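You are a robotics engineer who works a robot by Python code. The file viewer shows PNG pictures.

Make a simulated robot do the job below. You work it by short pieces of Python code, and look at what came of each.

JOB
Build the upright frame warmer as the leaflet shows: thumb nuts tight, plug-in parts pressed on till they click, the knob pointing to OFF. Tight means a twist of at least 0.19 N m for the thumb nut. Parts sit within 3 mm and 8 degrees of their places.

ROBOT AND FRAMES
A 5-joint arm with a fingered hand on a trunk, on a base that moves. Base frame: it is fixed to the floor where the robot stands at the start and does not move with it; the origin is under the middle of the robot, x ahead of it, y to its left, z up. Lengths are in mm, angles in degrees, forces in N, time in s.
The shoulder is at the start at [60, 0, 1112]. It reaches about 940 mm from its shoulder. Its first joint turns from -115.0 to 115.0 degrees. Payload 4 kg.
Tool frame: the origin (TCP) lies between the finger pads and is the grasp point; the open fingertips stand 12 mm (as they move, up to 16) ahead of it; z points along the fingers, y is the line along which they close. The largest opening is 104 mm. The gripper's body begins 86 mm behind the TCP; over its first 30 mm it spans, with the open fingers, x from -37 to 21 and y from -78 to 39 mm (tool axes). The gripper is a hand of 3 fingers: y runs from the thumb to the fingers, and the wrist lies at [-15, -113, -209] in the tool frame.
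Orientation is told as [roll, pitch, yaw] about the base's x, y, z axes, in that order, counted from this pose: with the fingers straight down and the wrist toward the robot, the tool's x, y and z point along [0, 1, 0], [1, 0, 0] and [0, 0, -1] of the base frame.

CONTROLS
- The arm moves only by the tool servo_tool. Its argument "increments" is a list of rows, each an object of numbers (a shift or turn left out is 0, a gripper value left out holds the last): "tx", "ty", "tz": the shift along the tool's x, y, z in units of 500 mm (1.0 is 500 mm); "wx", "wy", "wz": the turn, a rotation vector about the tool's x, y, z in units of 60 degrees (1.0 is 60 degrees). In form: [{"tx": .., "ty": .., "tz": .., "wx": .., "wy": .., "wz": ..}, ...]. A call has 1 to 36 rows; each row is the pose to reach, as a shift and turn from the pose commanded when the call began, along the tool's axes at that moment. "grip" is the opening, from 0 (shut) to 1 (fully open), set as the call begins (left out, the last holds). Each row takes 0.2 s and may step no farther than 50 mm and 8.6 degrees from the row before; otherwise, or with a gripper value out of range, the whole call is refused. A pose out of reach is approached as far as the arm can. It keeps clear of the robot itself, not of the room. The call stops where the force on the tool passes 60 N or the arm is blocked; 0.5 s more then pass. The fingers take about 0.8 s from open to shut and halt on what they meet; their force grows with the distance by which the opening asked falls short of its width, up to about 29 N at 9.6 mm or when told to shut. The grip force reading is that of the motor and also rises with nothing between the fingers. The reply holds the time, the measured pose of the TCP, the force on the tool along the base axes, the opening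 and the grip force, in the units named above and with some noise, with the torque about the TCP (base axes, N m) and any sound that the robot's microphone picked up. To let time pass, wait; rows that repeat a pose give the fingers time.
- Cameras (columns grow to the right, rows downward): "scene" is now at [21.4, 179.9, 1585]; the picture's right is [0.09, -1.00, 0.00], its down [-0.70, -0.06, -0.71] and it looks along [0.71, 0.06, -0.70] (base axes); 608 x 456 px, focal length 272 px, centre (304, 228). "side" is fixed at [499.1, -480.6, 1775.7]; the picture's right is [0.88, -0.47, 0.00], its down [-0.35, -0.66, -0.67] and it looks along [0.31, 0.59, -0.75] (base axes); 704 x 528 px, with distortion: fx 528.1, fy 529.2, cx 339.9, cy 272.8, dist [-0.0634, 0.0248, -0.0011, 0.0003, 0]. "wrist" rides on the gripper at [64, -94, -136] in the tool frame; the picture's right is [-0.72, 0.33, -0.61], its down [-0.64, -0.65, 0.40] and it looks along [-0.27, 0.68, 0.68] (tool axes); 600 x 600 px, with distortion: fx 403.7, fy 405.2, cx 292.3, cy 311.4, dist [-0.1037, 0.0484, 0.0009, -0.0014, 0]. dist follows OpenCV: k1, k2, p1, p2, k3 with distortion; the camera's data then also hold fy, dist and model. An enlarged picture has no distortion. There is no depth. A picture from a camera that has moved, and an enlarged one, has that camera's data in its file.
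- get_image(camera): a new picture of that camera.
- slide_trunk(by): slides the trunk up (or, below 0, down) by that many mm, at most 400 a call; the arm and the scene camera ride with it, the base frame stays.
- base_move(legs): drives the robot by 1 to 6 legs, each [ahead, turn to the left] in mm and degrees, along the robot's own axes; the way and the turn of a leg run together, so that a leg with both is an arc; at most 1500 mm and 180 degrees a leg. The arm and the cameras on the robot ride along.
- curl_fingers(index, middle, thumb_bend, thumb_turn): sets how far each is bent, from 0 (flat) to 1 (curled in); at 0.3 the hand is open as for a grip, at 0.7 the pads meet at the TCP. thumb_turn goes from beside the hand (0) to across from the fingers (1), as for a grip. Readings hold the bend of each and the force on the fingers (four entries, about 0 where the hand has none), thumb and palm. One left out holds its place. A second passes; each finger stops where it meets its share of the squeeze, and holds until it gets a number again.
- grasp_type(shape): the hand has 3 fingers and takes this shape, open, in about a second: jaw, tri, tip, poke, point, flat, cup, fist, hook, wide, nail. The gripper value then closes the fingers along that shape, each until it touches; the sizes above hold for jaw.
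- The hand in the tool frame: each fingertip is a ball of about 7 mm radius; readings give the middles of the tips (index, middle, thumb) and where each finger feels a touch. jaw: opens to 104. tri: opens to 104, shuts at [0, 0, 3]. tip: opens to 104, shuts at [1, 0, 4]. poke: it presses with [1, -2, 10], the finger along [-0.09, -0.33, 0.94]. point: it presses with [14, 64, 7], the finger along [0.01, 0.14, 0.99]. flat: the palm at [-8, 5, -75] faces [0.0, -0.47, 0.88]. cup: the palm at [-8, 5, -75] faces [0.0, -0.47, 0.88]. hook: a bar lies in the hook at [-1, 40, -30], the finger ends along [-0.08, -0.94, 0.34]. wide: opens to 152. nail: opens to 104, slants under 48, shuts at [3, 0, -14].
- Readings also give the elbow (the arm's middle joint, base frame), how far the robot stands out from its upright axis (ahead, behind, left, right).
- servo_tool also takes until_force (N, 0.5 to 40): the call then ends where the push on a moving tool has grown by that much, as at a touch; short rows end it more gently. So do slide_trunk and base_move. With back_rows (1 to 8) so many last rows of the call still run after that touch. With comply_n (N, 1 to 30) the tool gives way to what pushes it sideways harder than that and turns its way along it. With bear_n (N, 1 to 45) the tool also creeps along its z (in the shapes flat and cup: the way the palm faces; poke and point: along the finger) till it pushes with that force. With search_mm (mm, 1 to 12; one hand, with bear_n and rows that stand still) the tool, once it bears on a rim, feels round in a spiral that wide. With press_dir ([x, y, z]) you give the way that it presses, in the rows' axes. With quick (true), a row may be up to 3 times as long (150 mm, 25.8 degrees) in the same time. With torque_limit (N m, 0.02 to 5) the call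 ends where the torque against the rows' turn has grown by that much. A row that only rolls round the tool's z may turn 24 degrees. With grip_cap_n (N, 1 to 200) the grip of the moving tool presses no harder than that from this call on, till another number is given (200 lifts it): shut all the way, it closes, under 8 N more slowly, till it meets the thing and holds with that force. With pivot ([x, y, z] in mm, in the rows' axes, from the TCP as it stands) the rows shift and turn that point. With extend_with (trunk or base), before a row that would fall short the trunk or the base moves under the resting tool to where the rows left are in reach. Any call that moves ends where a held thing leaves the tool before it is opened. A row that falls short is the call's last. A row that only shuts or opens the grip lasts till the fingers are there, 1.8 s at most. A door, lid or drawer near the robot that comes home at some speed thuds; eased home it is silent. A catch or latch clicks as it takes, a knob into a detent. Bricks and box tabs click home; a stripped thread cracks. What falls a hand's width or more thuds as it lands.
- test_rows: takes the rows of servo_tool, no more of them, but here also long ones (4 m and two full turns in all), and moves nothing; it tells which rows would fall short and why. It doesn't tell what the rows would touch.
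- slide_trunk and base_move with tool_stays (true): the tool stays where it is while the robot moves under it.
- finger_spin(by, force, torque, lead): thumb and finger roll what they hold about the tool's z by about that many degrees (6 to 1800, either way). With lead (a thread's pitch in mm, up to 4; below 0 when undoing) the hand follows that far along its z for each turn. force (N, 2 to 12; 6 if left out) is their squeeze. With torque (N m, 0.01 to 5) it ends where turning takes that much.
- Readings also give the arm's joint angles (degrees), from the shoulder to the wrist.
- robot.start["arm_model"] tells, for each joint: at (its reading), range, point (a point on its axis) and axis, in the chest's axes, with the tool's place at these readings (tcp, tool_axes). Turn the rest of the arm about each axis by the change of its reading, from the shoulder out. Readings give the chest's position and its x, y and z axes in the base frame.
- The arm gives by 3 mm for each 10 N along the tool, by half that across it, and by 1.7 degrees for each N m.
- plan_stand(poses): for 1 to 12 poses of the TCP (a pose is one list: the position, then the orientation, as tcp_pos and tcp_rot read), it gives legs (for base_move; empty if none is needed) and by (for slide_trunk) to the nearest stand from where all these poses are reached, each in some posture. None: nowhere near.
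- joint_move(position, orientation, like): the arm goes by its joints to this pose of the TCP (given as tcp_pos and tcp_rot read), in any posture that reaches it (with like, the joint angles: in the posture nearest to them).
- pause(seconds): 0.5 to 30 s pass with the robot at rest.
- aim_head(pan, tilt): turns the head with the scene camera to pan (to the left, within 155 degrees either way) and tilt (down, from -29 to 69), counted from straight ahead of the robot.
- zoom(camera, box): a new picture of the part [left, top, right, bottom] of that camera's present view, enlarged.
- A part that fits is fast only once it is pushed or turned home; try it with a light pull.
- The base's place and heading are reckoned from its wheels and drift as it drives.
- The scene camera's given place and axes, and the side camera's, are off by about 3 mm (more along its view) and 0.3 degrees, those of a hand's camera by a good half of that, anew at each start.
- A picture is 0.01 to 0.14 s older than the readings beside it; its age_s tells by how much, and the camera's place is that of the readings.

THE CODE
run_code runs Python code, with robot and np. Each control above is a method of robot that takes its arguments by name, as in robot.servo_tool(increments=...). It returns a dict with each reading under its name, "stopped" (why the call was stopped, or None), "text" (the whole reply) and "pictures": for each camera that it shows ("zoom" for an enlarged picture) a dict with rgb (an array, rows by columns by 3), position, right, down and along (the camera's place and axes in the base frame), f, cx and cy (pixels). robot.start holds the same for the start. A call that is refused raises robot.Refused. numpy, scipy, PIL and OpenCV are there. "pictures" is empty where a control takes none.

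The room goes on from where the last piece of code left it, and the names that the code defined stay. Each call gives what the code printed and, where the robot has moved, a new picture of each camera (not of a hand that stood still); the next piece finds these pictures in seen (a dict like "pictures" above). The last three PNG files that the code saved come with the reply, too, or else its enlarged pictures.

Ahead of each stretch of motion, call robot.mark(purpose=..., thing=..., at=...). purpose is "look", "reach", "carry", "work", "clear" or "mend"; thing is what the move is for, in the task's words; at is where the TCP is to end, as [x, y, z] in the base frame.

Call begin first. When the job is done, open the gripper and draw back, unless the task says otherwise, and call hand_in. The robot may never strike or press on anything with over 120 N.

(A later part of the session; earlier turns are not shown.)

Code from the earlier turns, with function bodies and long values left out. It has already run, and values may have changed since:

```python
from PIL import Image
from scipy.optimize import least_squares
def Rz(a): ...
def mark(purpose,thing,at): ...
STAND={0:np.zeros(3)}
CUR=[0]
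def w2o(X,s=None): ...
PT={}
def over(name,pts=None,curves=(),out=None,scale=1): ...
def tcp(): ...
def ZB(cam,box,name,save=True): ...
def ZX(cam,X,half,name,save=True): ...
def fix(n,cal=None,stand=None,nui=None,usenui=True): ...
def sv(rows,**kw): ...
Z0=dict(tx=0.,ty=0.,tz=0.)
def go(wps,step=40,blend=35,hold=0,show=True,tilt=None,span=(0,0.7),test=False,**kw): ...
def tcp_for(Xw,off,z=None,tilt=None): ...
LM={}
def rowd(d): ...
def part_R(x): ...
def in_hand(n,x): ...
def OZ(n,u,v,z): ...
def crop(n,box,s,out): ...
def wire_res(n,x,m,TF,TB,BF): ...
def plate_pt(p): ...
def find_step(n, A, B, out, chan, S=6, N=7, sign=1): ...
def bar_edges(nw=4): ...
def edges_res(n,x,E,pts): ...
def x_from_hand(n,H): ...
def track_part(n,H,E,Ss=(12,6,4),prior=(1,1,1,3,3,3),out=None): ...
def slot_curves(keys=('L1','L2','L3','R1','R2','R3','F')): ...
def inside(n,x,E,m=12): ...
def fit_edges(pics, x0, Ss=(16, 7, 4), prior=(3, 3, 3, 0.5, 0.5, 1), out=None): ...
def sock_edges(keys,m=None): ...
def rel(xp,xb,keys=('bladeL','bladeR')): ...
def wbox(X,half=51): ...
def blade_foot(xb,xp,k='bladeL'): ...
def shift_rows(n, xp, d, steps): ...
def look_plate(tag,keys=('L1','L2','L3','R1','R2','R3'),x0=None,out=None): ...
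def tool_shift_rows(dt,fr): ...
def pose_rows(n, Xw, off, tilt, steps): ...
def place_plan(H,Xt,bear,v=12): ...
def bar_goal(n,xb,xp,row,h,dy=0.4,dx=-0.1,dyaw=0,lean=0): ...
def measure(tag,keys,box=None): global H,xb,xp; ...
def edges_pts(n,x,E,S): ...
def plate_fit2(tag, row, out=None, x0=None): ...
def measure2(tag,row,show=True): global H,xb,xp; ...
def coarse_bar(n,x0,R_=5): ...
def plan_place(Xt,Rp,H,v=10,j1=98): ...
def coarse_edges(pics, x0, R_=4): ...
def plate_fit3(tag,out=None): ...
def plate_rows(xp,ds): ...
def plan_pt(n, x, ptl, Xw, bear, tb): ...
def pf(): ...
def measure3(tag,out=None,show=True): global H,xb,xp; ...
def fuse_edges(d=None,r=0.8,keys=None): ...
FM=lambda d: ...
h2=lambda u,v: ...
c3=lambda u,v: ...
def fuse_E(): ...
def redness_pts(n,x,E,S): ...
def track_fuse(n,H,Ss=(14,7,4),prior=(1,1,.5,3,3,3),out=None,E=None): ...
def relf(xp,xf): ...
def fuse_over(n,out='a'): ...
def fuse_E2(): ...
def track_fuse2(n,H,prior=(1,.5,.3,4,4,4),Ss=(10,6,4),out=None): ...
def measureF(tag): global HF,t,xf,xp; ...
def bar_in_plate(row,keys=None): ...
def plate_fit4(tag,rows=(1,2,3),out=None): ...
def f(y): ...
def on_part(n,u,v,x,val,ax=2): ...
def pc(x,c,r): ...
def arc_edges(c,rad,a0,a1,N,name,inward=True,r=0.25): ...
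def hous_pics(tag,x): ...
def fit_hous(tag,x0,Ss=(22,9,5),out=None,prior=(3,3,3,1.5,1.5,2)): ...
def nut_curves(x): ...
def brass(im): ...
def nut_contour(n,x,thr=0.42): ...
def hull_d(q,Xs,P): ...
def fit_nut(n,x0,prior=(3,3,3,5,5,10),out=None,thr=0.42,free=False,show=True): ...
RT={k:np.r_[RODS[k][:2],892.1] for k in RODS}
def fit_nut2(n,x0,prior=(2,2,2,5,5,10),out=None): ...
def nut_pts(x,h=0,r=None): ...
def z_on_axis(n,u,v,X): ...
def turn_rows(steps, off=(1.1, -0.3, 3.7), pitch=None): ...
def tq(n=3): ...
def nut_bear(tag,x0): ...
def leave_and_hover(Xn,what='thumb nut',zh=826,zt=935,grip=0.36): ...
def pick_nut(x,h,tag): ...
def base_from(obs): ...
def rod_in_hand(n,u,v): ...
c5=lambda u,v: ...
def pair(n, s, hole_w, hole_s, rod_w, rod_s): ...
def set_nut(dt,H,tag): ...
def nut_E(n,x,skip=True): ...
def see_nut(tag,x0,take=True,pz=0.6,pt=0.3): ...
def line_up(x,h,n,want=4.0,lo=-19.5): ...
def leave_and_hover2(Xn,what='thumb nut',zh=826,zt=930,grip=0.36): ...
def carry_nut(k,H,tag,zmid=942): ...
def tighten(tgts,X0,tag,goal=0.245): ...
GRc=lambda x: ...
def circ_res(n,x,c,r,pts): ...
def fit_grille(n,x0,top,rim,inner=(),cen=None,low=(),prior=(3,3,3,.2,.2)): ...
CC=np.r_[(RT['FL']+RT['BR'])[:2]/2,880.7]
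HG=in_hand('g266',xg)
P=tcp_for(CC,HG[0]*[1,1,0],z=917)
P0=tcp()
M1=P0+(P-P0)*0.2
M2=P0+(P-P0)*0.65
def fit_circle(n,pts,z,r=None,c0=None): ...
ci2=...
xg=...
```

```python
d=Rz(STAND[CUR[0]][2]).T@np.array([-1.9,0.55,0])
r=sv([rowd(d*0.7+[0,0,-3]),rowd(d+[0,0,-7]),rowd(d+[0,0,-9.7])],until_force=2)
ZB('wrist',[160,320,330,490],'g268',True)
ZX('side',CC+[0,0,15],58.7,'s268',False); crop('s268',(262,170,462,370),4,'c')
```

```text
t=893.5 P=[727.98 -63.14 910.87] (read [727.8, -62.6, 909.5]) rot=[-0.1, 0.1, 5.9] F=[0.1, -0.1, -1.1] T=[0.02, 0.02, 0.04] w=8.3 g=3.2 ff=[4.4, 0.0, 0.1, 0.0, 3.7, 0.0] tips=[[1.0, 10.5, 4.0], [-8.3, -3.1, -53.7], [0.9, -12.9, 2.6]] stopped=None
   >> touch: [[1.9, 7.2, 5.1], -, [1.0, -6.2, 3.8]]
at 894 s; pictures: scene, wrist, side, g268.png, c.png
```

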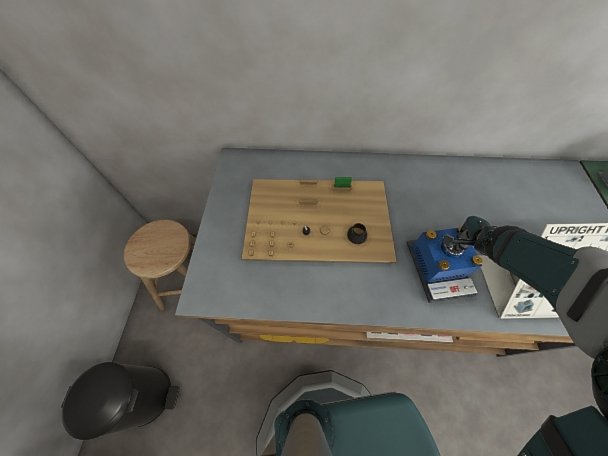

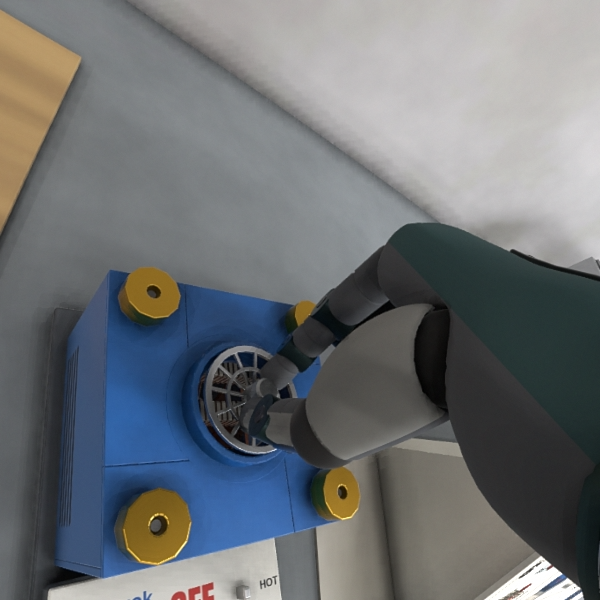

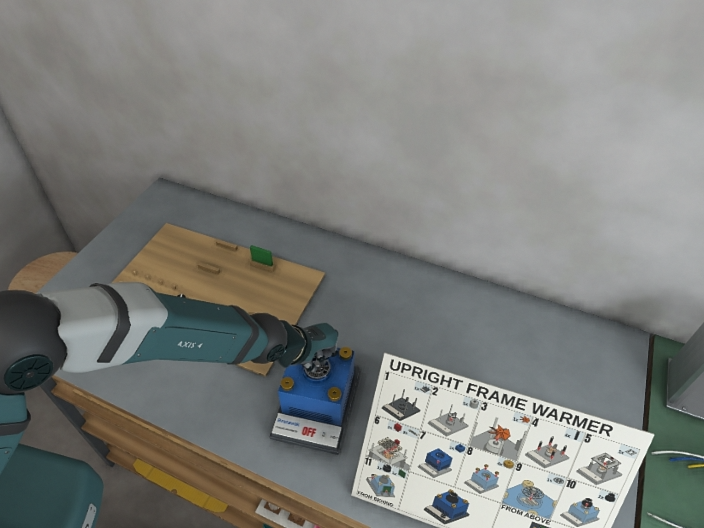

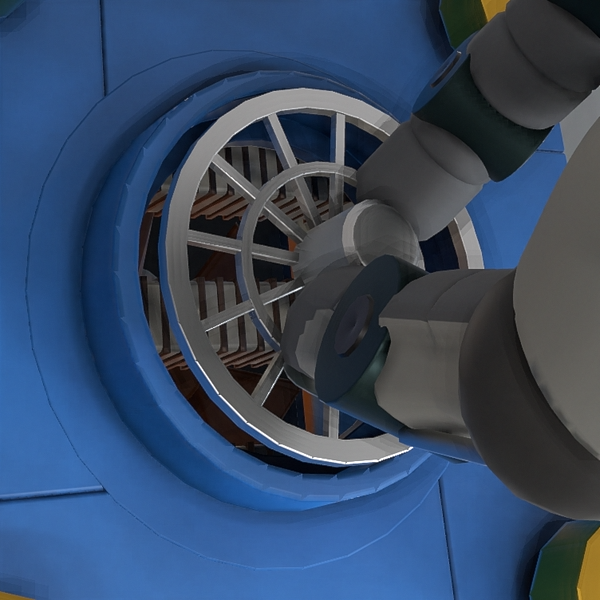

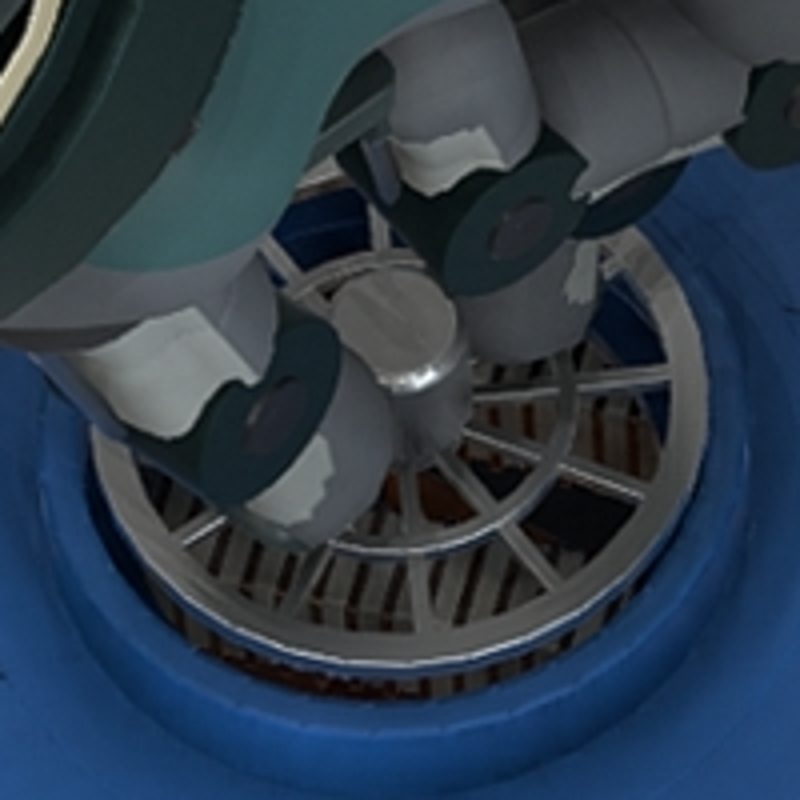

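```python
cpts=[(138,270),(141,230),(155,180),(146,315),(162,362),(190,407),(230,444),(275,467),(305,474)]
ci2=fit_circle('g268',cpts,890.7,r=25.8,c0=CC)
co=fit_circle('g268',[(260,71),(205,88),(160,122),(128,185),(116,270),(310,74),(370,492),(310,503),(250,490),(185,445),(140,365)],890.7,c0=CC)
xg2=fit_grille('g268',x_from_hand('g268',in_hand('g267',xg)),None,[(303,89),(243,104),(193,148),(360,100),(472,225),(484,266)],inner=[(265,115),(212,162),(188,232),(335,112),(453,220),(330,437),(252,400)],low=[(161,280),(198,390),(258,441),(345,467)],prior=(.5,.5,.5,2,2))
print('disc bottom centre',xg2[:3]+part_R(xg2)@[0,0,-13.5])
c4=lambda u,v:((u+.5)/4-.5+262,(v+.5)/4-.5+170)
cs=fit_circle('s268',[c4(*p) for p in [(40,480),(751,440),(400,739),(130,660),(660,650),(700,290)]],890.7,c0=CC)
for z in (895,896,897): gs=fit_circle('s268',[c4(*p) for p in [(91,430),(707,400),(400,661),(170,585),(620,585),(640,240)]],z,c0=CC)
```

```text
centre [714.96  20.06  25.  ] res [ 0.09 -0.05 -0.   -0.11  0.02  0.09  0.01 -0.03 -0.03]
centre [715.17  20.    29.23] res [ 0.05  0.03  0.25 -0.23 -0.23  0.02 -0.43  0.04  0.39  0.54 -0.42]
[714.95  19.84 907.76  -0.5   -0.6    0.  ] [-0.1 -0.5  1.9  1.5 -0.3  1.5  0.9 -1.3 -0.6 -1.6 -2.9 -2.4  0.4 -0.6  4.2 -0.1  0.2]
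in hand [ 1.56 -0.06  3.1 ]
disc bottom centre [714.83  19.69 894.26]
centre [715.38  20.89  28.82] res [ 0.09  0.24 -0.95  0.35  0.7  -0.43]
centre [716.28  21.55  24.83] res [ 0.19  0.22 -0.52  0.05  0.38 -0.32]
centre [716.03  20.98  24.8 ] res [ 0.19  0.22 -0.52  0.05  0.38 -0.32]
centre [715.78  20.41  24.77] res [ 0.19  0.22 -0.52  0.05  0.38 -0.32]
at 894 s; pictures: none, as the robot has not moved
```

```python
r=sv([rowd([0,0,-z]) for z in (1.5,3,4.5,6.5,8.5,10.5,12,13,14,15,16)],until_force=2.5)
ZB('wrist',[160,320,330,490],'g269',True)
ZX('side',CC+[0,0,15],58.7,'s269',False); crop('s269',(262,170,462,370),4,'c')
```

```text
t=896.1 P=[728.11 -60.57 898.01] (read [728.6, -61.1, 897.7]) rot=[0.0, 0.1, 5.9] F=[-0.1, 0.4, 1.9] T=[0.03, 0.04, 0.01] w=7.7 g=4.9 ff=[4.5, 0.1, 0.0, 0.0, 5.7, 0.0] tips=[[1.0, 10.5, 4.0], [-8.1, -3.6, -54.6], [1.3, -12.1, 3.1]] stopped=stopped in row 11: the force on the tool changed by as much as was asked; the commanded pose now lies on the row's line, as far along as the tool got
   >> touch: [[1.9, 5.8, 3.8], -, [2.7, -8.2, 4.5]]
   >> stopped in row 11: the force on the tool changed by as much as was asked; the commanded pose now lies on the row's line, as far along as the tool got
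at 896 s; pictures: scene, wrist, side, g269.png, c.png
```

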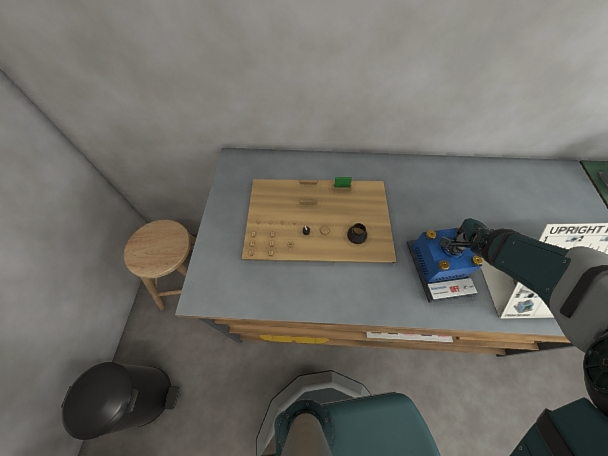

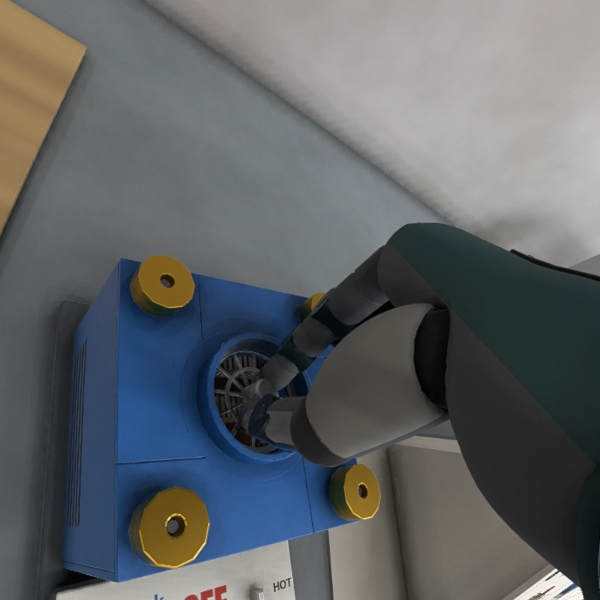

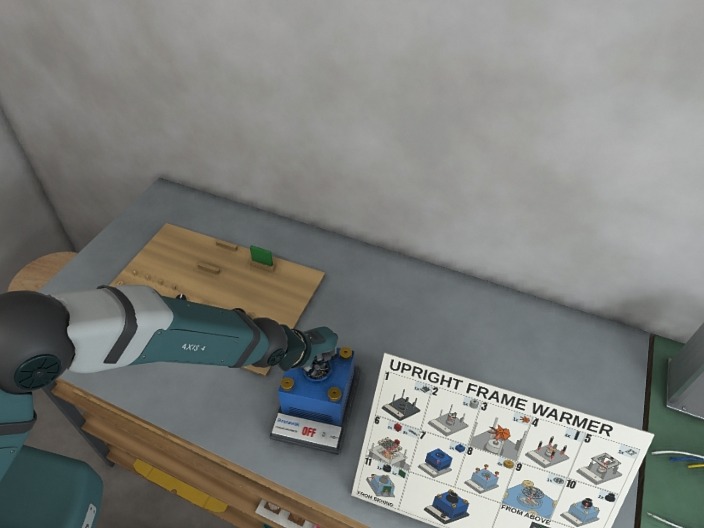

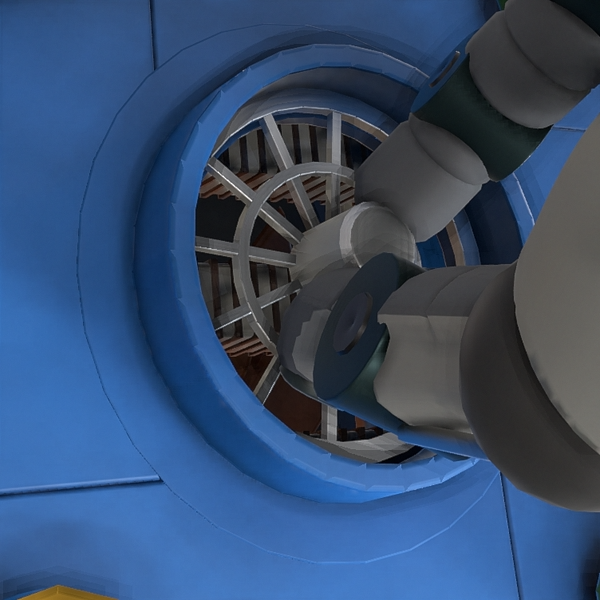

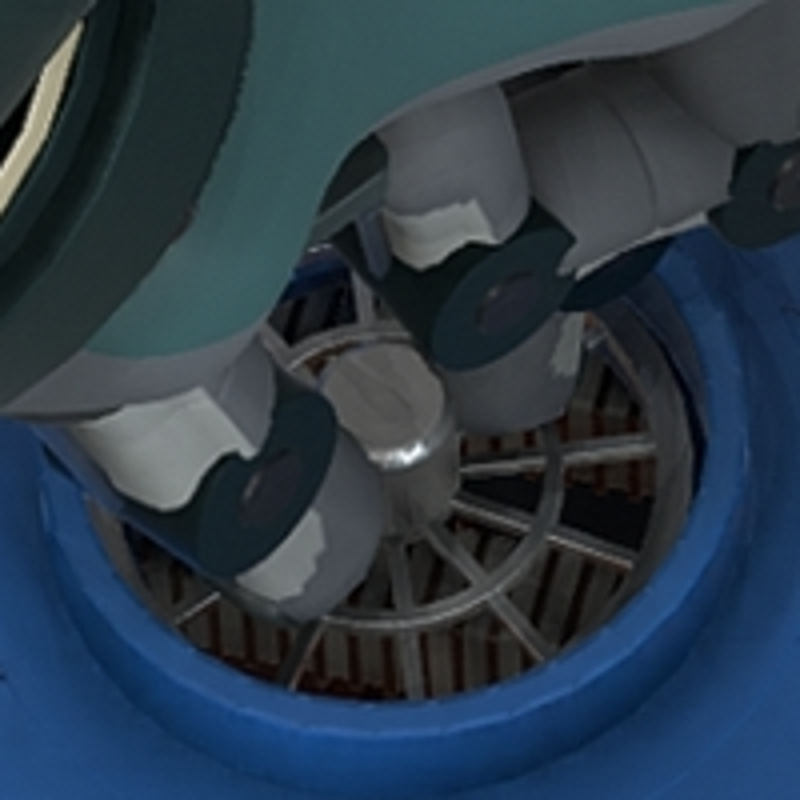

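```python
mark('work','grille',tcp())
r=sv([rowd([0,0,-z]) for z in (0.8,1.6,2.3,3.0,3.0,3.0)])
ZB('wrist',[160,320,330,490],'g270',True)
```

```text
t=897.6 P=[727.39 -61.54 897.32] (read [727.9, -61.5, 898.1]) rot=[0.0, 0.0, 5.9] F=[0.2, 0.1, 6.0] T=[0.07, 0.03, -0.01] w=8.5 g=7.9 ff=[9.8, 0.1, 0.1, 0.1, 9.8, 0.1] tips=[[1.5, 10.6, 4.3], [-7.9, -3.1, -58.6], [0.2, -10.9, 2.1]] stopped=None
   >> mean force: [0.66, -0.37, 5.58]
   >> touch: [[2.6, 7.0, 6.0], -, [3.4, -9.7, 7.6]]
at 898 s; pictures: scene, wrist, side, g270.png
```

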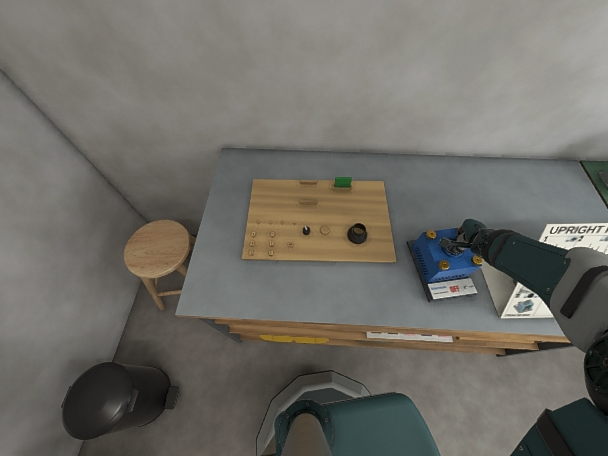

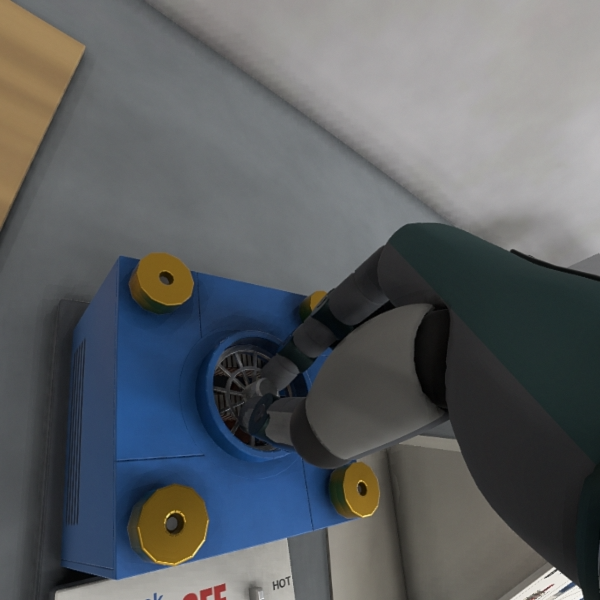

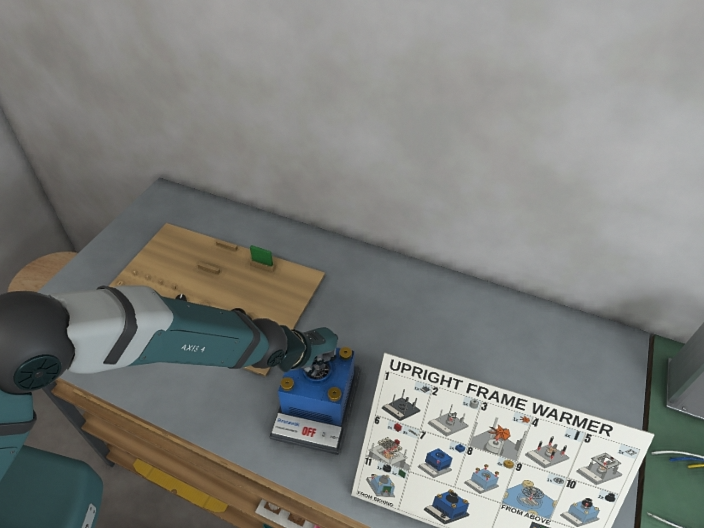

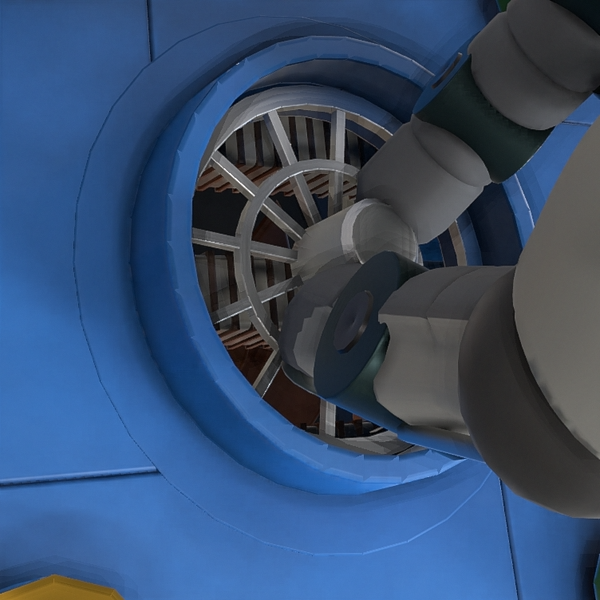

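```python
ZX('side',PT['noz']-[0,0,20],58.7,'s271n',False)
NZ=lambda x,prof=((0,17),(0,14.5),(-14,17),(-32,32),(-44,32)):[pc(x,(0,0,h_),r_) for h_,r_ in prof]
xz=np.r_[PT['noz'],0,0,0]
over('s271n',curves=NZ(xz),out='o',scale=3); Image.open('o.png').crop((656,390,1456,1190)).save('o.png')
crop('s271n',(219,130,485,396),3,'c')
over('w255noz',curves=NZ(xz),out='o2')
```

```text
at 898 s; pictures: o.png, c.png, o2.png
```

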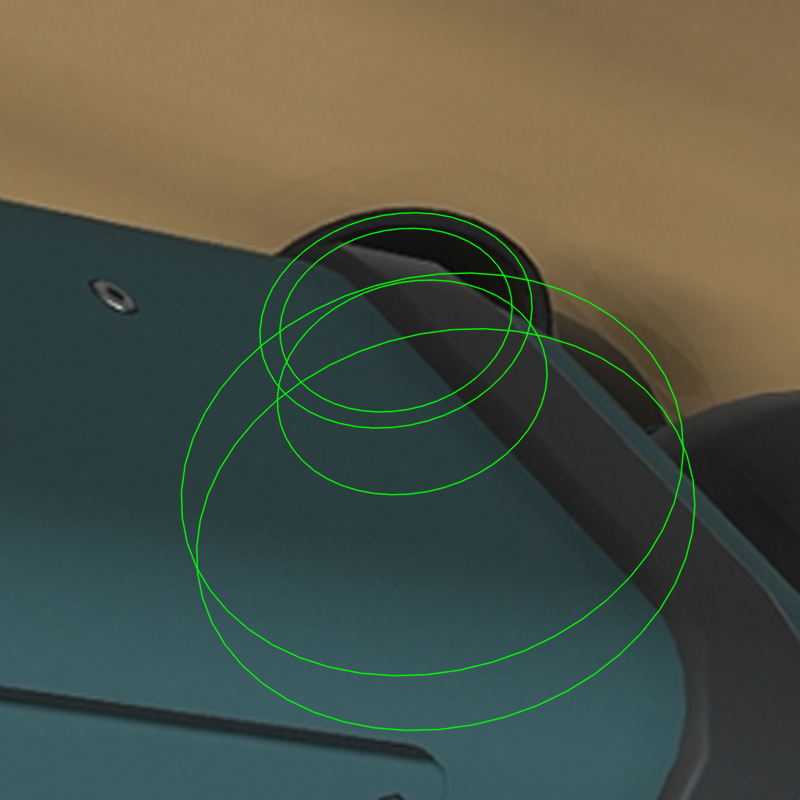

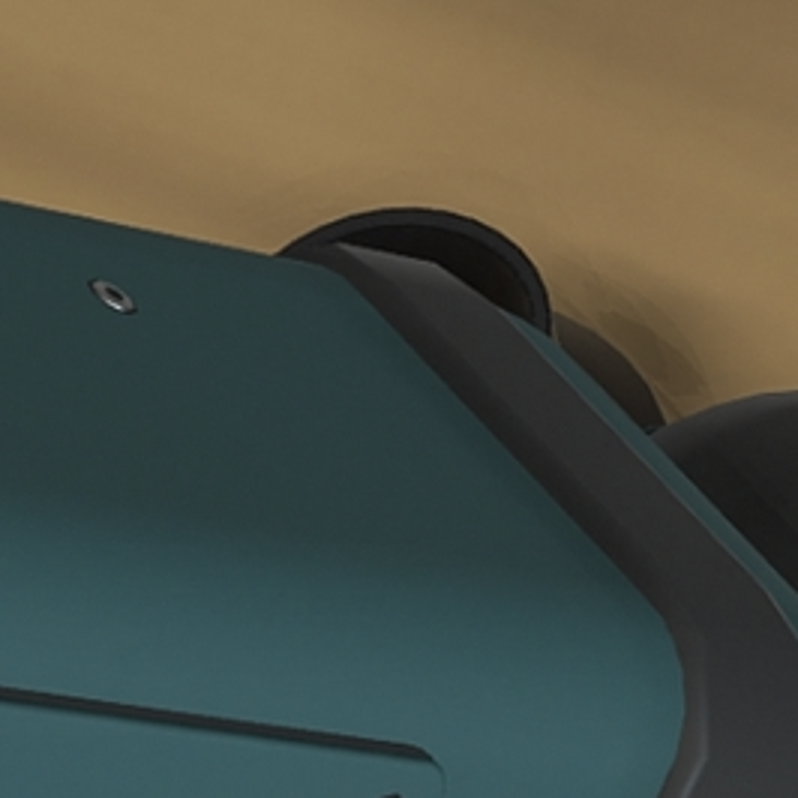

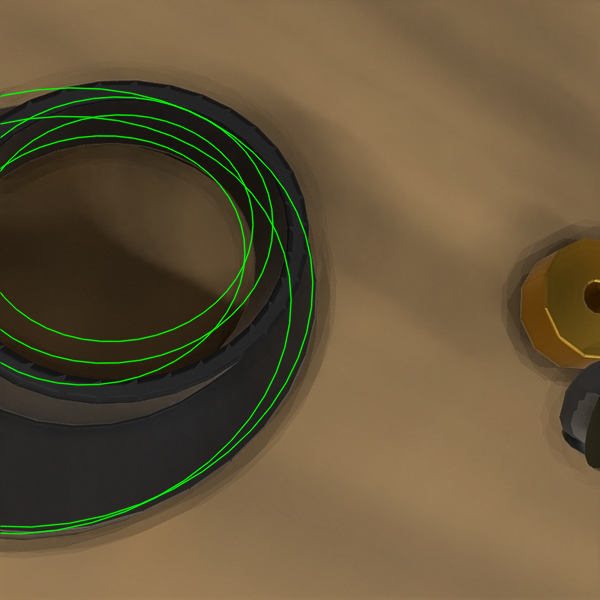

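```python
obs=[('w255noz',p) for p in [(120,81),(230,110),(295,185),(308,245),(275,333),(190,388),(115,402),(30,385)]]+[('c262g',p) for p in [(465,229),(546,229),(505,194),(505,260)]]
s=least_squares(lambda y:[np.linalg.norm(OZ(n,*p,y[2])[:2]-y[:2])-y[3] for n,p in obs],np.r_[PT['noz'],20]); print(s.x.round(2),s.fun.round(2))
NZC=s.x[:3].copy()
if np.linalg.norm(NZC-PT['noz'])<6:
    P0=tcp(); mark('clear','grille',P0+[0,0,30])
    r=sv([rowd([0,0,2.0]),rowd([0,0,3.5]),rowd([0,0,3.5])],grip=0.19)
    r=sv([rowd([0,0,8]),rowd([0,0,20])])
    P0=tcp(); P=tcp_for(NZC,[0.8,-0.8,0],z=862,tilt=[0,0]); mark('reach','nozzle',[P[0],P[1],827])
    M1=P0+(P-P0)*0.2; M1[2]=930; M2=P0+(P-P0)*0.75; M2[2]=915
    r=go([M1,M2,P+[0,0,18],P],step=36,blend=30,hold=1,grip=0.56)
    ZB('wrist',[130,300,350,520],'z272',True)
    ZX('side',CC+[0,0,5],58.7,'s272',False); crop('s272',(262,170,462,370),4,'c')
```

```text
[635.1  263.69 830.52  20.42] [-0.05 -0.21 -0.42  0.09  0.67  0.21  0.06 -0.28  0.95  0.21 -0.29 -0.93]
t=898.7 P=[727.36 -62.12 898.56] (read [728.0, -61.7, 898.6]) rot=[-0.1, 0.1, 5.9] F=[0.0, 0.4, 0.4] T=[0.01, -0.02, -0.01] w=20.0 g=0.0 ff=[0.0, 0.0, 0.0, 0.0, 0.0, 0.0] tips=[[0.4, 16.1, 4.4], [-8.1, -3.4, -54.4], [1.1, -17.6, 3.2]] stopped=None
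t=899.5 P=[728.27 -61.37 918.39] (read [728.3, -62.2, 917.7]) rot=[-0.1, 0.1, 5.9] F=[-0.2, -0.3, -0.3] T=[0.0, 0.01, -0.03] w=20.6 g=0.0 ff=[0.0, 0.0, 0.0, 0.0, 0.0, 0.0] tips=[[0.3, 16.5, 4.1], [-9.3, -4.1, -47.0], [1.1, -17.6, 3.2]] stopped=None
t=902.0 P=[680.07 188.73 859.22] (read [679.2, 189.3, 859.7]) rot=[-0.1, 0.2, 29.2] F=[0.1, -0.2, -0.3] T=[0.0, 0.02, 0.03] w=56.5 g=0.1 ff=[0.0, 0.0, 0.0, 0.0, 0.1, 0.0] tips=[[-0.3, 36.1, 4.2], [-9.3, -4.1, -47.0], [0.0, -38.3, 3.0]] stopped=None
   err [ 2.26 -0.83 -2.78]
at 902 s; pictures: scene, wrist, side, z272.png, c.png
```

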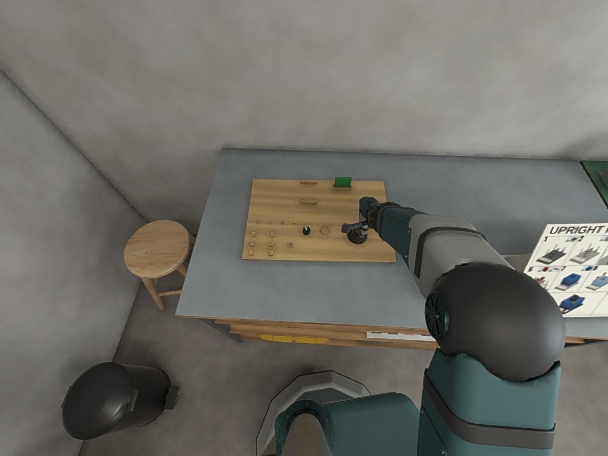

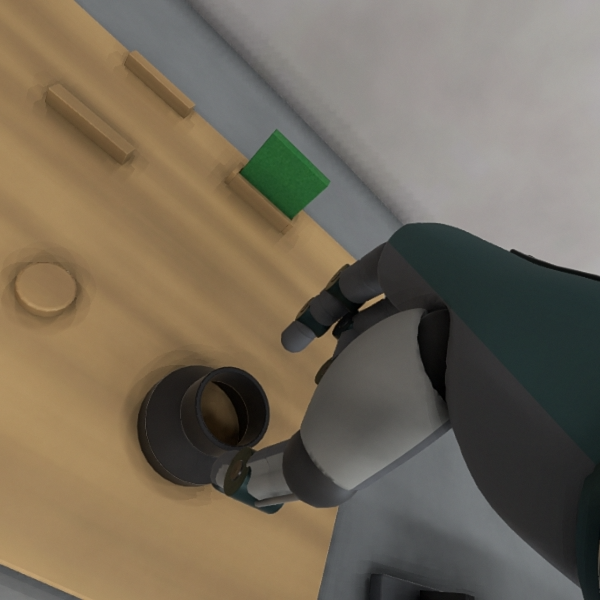

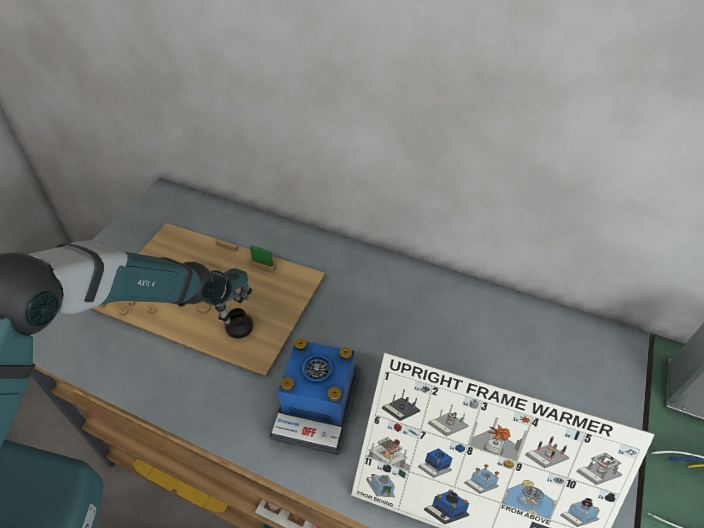

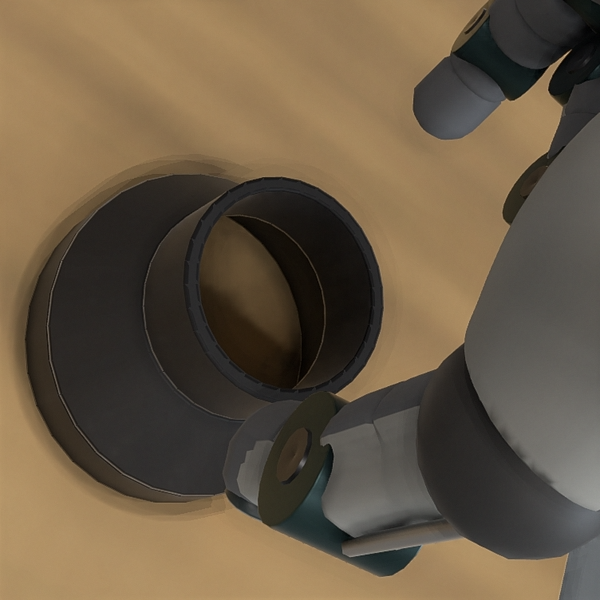

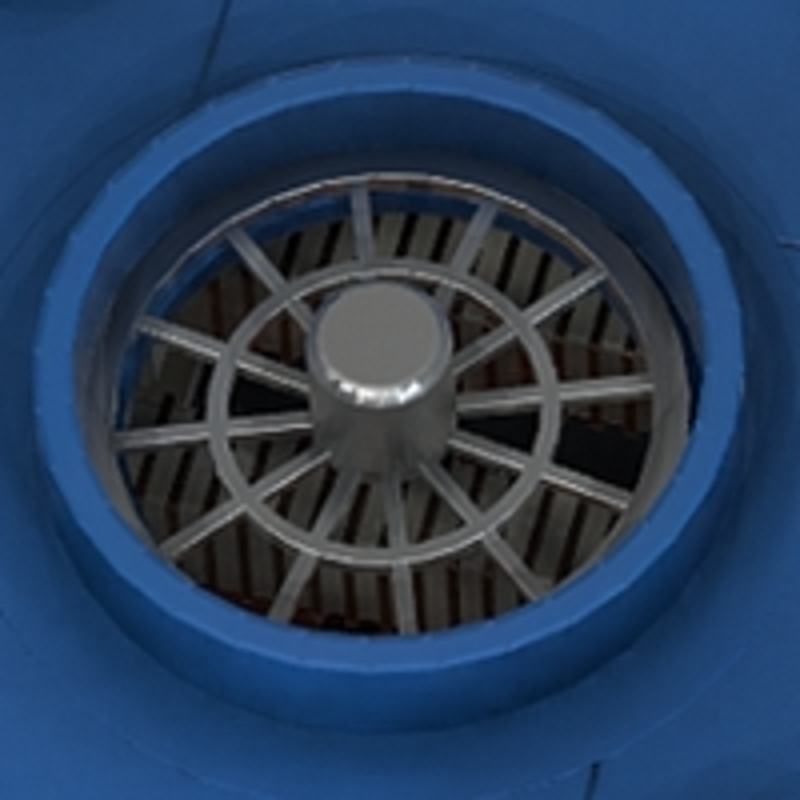

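```python
n='z272'
top=[(275,177),(325,190),(365,233),(383,305),(372,352),(342,388),(235,187)]
nb=[(143,310),(165,372),(230,418),(152,258)]
cb=[(47,320),(70,410),(130,478),(190,496),(62,262),(160,176),(100,207)]
bt=[(26,350),(55,445),(120,493),(165,503)]
def res(y):
    c=y[:2]; f=lambda pts,z,r:[np.linalg.norm(OZ(n,*p,z)[:2]-c)-r for p in pts]
    return np.r_[f(top,y[2],y[3]),f(nb,y[4],y[3]),f(cb,y[5],y[6]),f(bt,786,y[6]),(y[2]-830.5)/3]
s=least_squares(res,np.r_[NZC,20,815,797,32]); print(s.x.round(2),s.fun.round(2))
xz=np.r_[s.x[:3],0,0,0]; ZR,ZR2=s.x[3],s.x[6]; ZP=((0,ZR),(0,17.5),(s.x[4]-s.x[2],ZR),(s.x[5]-s.x[2],ZR2),(786-s.x[2],ZR2)); ZH=s.x[2]-786
over(n,curves=NZ(xz,ZP),out='o'); hz=in_hand(n,xz)[0]; print(hz)
```

```text
[634.48 263.54 830.97  20.27 813.94 798.54  31.65] [-0.09  0.29  0.05 -0.11 -0.1  -0.11 -0.03  0.08 -0.19  0.07  0.13  0.26 -0.34  0.17  0.05 -0.13 -0.11 -0.03 -0.29  0.39 -0.03  0.05  0.16]
[ 2.88 -2.93 28.25]
at 902 s; pictures: o.png
```

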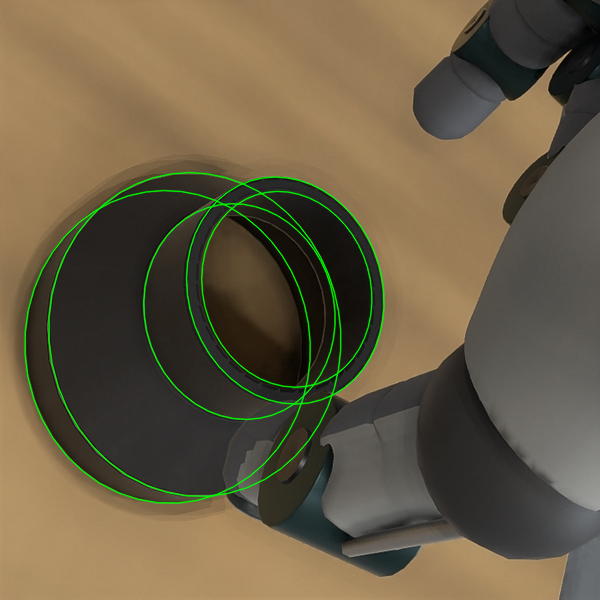

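```python
dt=hz-[0.5,-1.0,-3.7]
r=sv(tool_shift_rows(dt,[0.3,0.65,0.9,1.0]))
r=sv([Z0]*4,grip=0,grip_cap_n=15)
ZB('wrist',[130,280,370,520],'z273',False)
def nozE(n,x):
    cam=(fix(n)['position']-x[:3])@part_R(x); th=np.degrees(np.arctan2(cam[1],cam[0])); E={}
    E.update(arc_edges((0,0,0),ZR,th+180-75,th+180-38,4,'ta',inward=False,r=.5)); E.update(arc_edges((0,0,0),ZR,th+180+5,th+180+45,4,'tb',inward=False,r=.5))
    E.update(arc_edges((0,0,0),17.5,th-60,th-5,5,'ti',inward=True,r=.3))
    for i,a in enumerate(np.radians(np.linspace(th-65,th+8,8))):
        e=np.array([np.cos(a),np.sin(a),0]); t=np.array([-e[1],e[0],0]); X=e*(ZR2-.1)+[0,0,-ZH+.1]; E[f'b{i}x']=(X-t*.2,X+t*.2,e-[0,0,1],.1)
    return E
over('z273',curves=NZ(xz,ZP),out='o')
```

```text
t=903.3 P=[675.52 192.26 828.95] (read [677.1, 191.2, 830.1]) rot=[0.3, 0.1, 29.3] F=[-0.7, 0.1, 0.4] T=[-0.01, 0.0, 0.0] w=56.5 g=0.1 ff=[0.0, 0.1, 0.0, 0.0, 0.0, 0.0] tips=[[-0.3, 36.1, 4.2], [-9.3, -4.1, -47.0], [0.0, -38.3, 3.0]] stopped=None
t=905.5 P=[675.62 192.09 829.43] (read [677.3, 191.0, 830.6]) rot=[0.3, 0.1, 29.3] F=[0.3, 0.2, 0.5] T=[0.01, -0.03, -0.04] w=33.2 g=6.8 ff=[6.4, 0.1, 0.0, 0.1, 6.2, 0.1] tips=[[0.1, 23.2, 4.0], [-8.8, -3.2, -59.0], [0.2, -27.3, 3.0]] stopped=None
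   >> mean force: [0.06, -0.06, 0.31]
   >> touch: [[-1.4, 19.0, 3.9], -, [-1.5, -22.4, 2.5]]
at 906 s; pictures: scene, wrist, side, o.png
```

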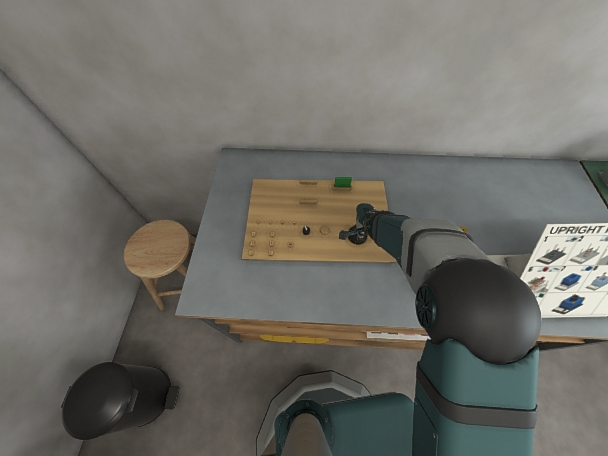

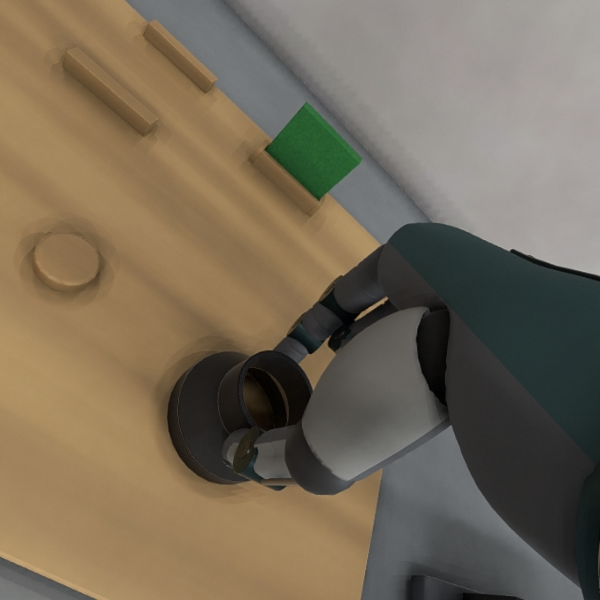

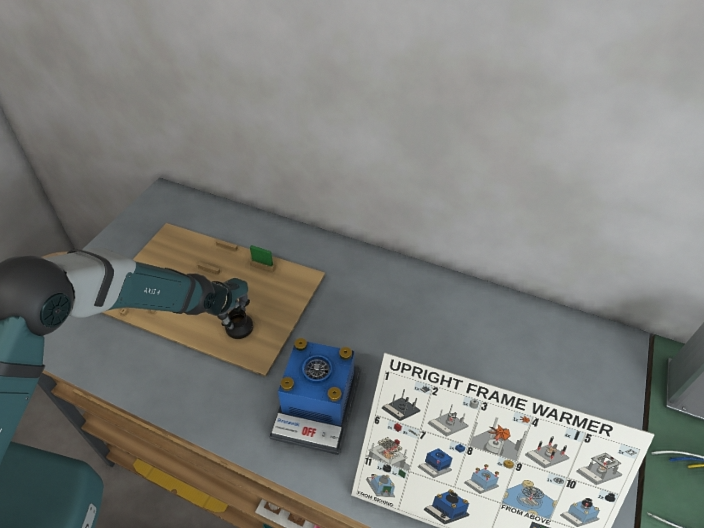

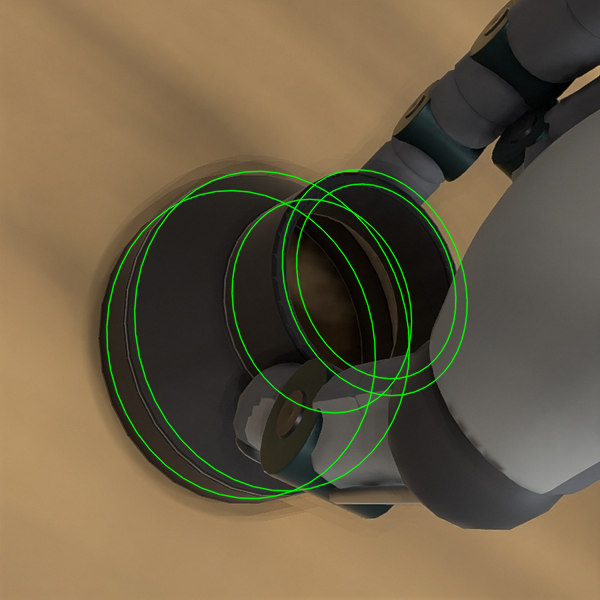

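```python
mark('carry','nozzle',w2o(CC)+[0,0,43])
r=sv([Z0,rowd([0,0,3]),rowd([0,0,8]),rowd([0,0,12]),rowd([0,0,12])])
ZB('wrist',[150,310,340,500],'z274',True)
```

```text
t=906.7 P=[676.42 191.03 841.86] (read [675.5, 192.3, 841.7]) rot=[0.3, 0.1, 29.3] F=[-0.4, -0.5, 0.2] T=[0.01, -0.01, 0.02] w=33.8 g=6.9 ff=[6.4, 0.0, 0.1, 0.0, 6.5, 0.0] tips=[[0.1, 23.2, 4.0], [-8.8, -3.2, -59.0], [0.2, -27.3, 3.0]] stopped=None
   >> touch: [[-1.2, 19.4, 4.1], -, [-1.4, -21.6, 2.2]]
at 907 s; pictures: scene, wrist, side, z274.png
```

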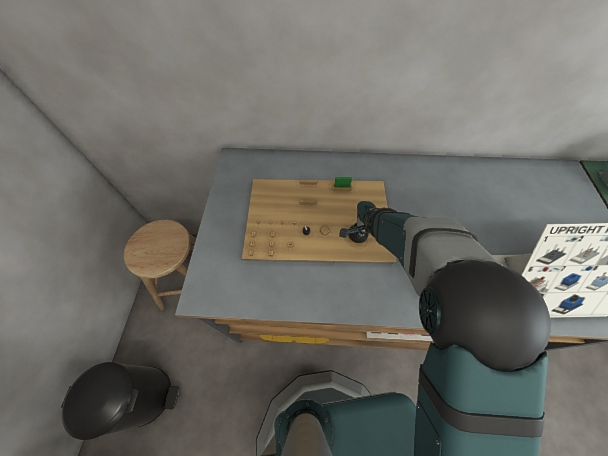

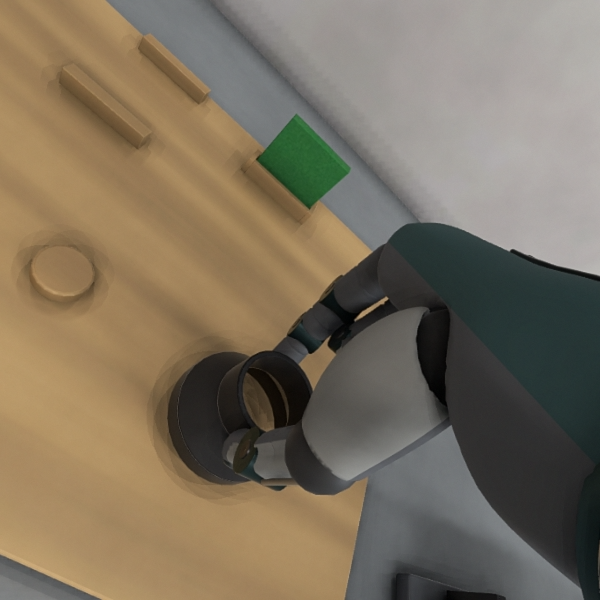

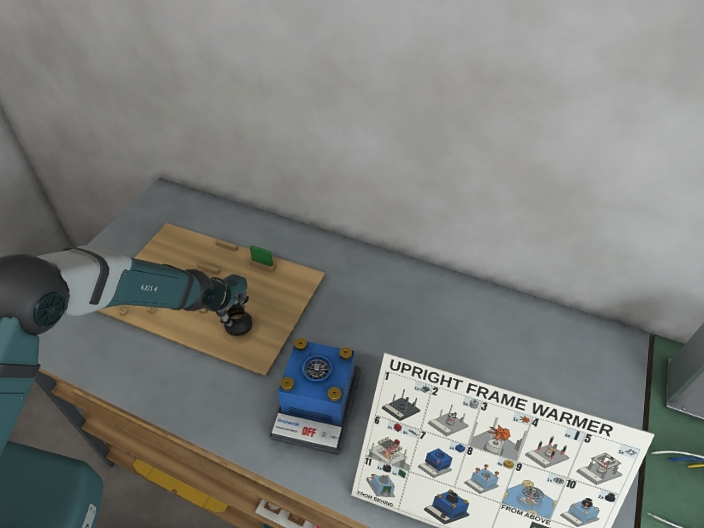

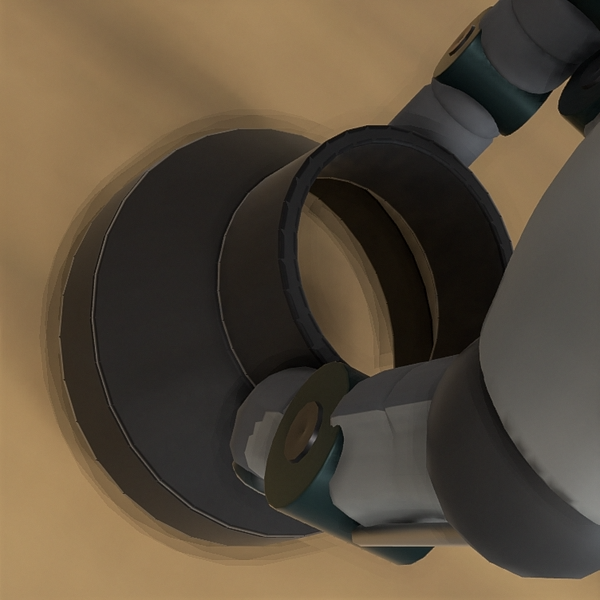

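```python
ZNB,ZCB=ZP[2][0],ZP[3][0]
def fit_noz(n,x0,top,nb,cb,bt,prior=(2,2,1,3,3)):
    def res(y):
        x=np.r_[y,0]
        return np.r_[np.r_[circ_res(n,x,-.3,ZR,top),circ_res(n,x,ZNB,ZR,nb),circ_res(n,x,ZCB,ZR2,cb),circ_res(n,x,-ZH,ZR2,bt)]/0.15,(y-x0[:5])/np.array(prior)]
    s=least_squares(res,x0[:5],loss='soft_l1'); x=np.r_[s.x,0]; H=in_hand(n,x); print(x.round(2),np.abs(s.fun[:-5]).mean().round(2),'in hand',H[0].round(2),'bottom',(H[0]+H[1]@[0,0,-ZH]).round(2)); return x,H
NP=dict(top=[(375,125),(430,138),(480,178),(510,240),(335,135)],nb=[(219,290),(228,225),(262,181),(230,340),(254,385)],cb=[(93,310),(105,240),(135,185),(190,143),(245,129),(115,418),(160,485),(230,529),(290,537)],bt=[(60,335),(75,420),(125,495),(200,540)])
xz2,HZ=fit_noz('z274',xz+[0,0,12,0,0,0],**NP)
print('inner radius',circ_res('z274',xz2,-ZH,0,[(312,192),(355,237),(385,295),(394,365)]))
cs=fit_circle('s272',[c4(*p) for p in [(33,385),(745,350),(390,56),(400,671),(130,585),(650,565),(150,140),(620,125)]],890.7,c0=CC)
CC=np.r_[cs[:2],880.7]
bot=HZ[0]+HZ[1]@[0,0,-ZH]
if np.abs(xz2[3:5]).max()<4:
    P=tcp_for(CC,bot*[1,1,0],z=890.7+9+bot[2]); P0=tcp(); print(P)
    M1=P0+(P-P0)*0.2; M1[2]=930; M2=P0+(P-P0)*0.6; M2[2]=P[2]+18
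    r=go([P0+[0,0,40],M1,M2,P+[0,0,10],P],step=32,blend=35,hold=1)
    ZB('wrist',[150,310,340,500],'z275',True)
    ZX('side',CC+[0,0,25],58.7,'s275',False); crop('s275',(232,150,472,390),3,'c')
```

```text
[633.18 262.55 844.03   0.34  -0.94   0.  ] 1.05 in hand [-0.95 -2.54 -2.17] bottom [-1.71 -2.7  42.8 ]
inner radius [29.85 29.36 29.34 28.92]
centre [715.81  22.14  29.01] res [-0.1   0.08 -0.01 -0.05  0.11 -0.04  0.06 -0.05]
[731.38 -57.42 942.5 ]
t=909.6 P=[728.73 -57.28 942.74] (read [729.1, -57.8, 941.9]) rot=[0.0, -0.1, 6.2] F=[0.1, -0.2, -0.9] T=[-0.03, -0.01, -0.02] w=33.8 g=6.5 ff=[6.1, 0.1, 0.0, 0.0, 6.2, 0.0] tips=[[0.1, 23.2, 4.0], [-8.8, -3.2, -59.0], [0.2, -27.3, 3.0]] stopped=None
   >> touch: [[-1.2, 19.6, 4.9], -, [-1.6, -22.5, 3.5]]
   err [-2.64  0.14  0.24]
at 910 s; pictures: scene, wrist, side, z275.png, c.png
```

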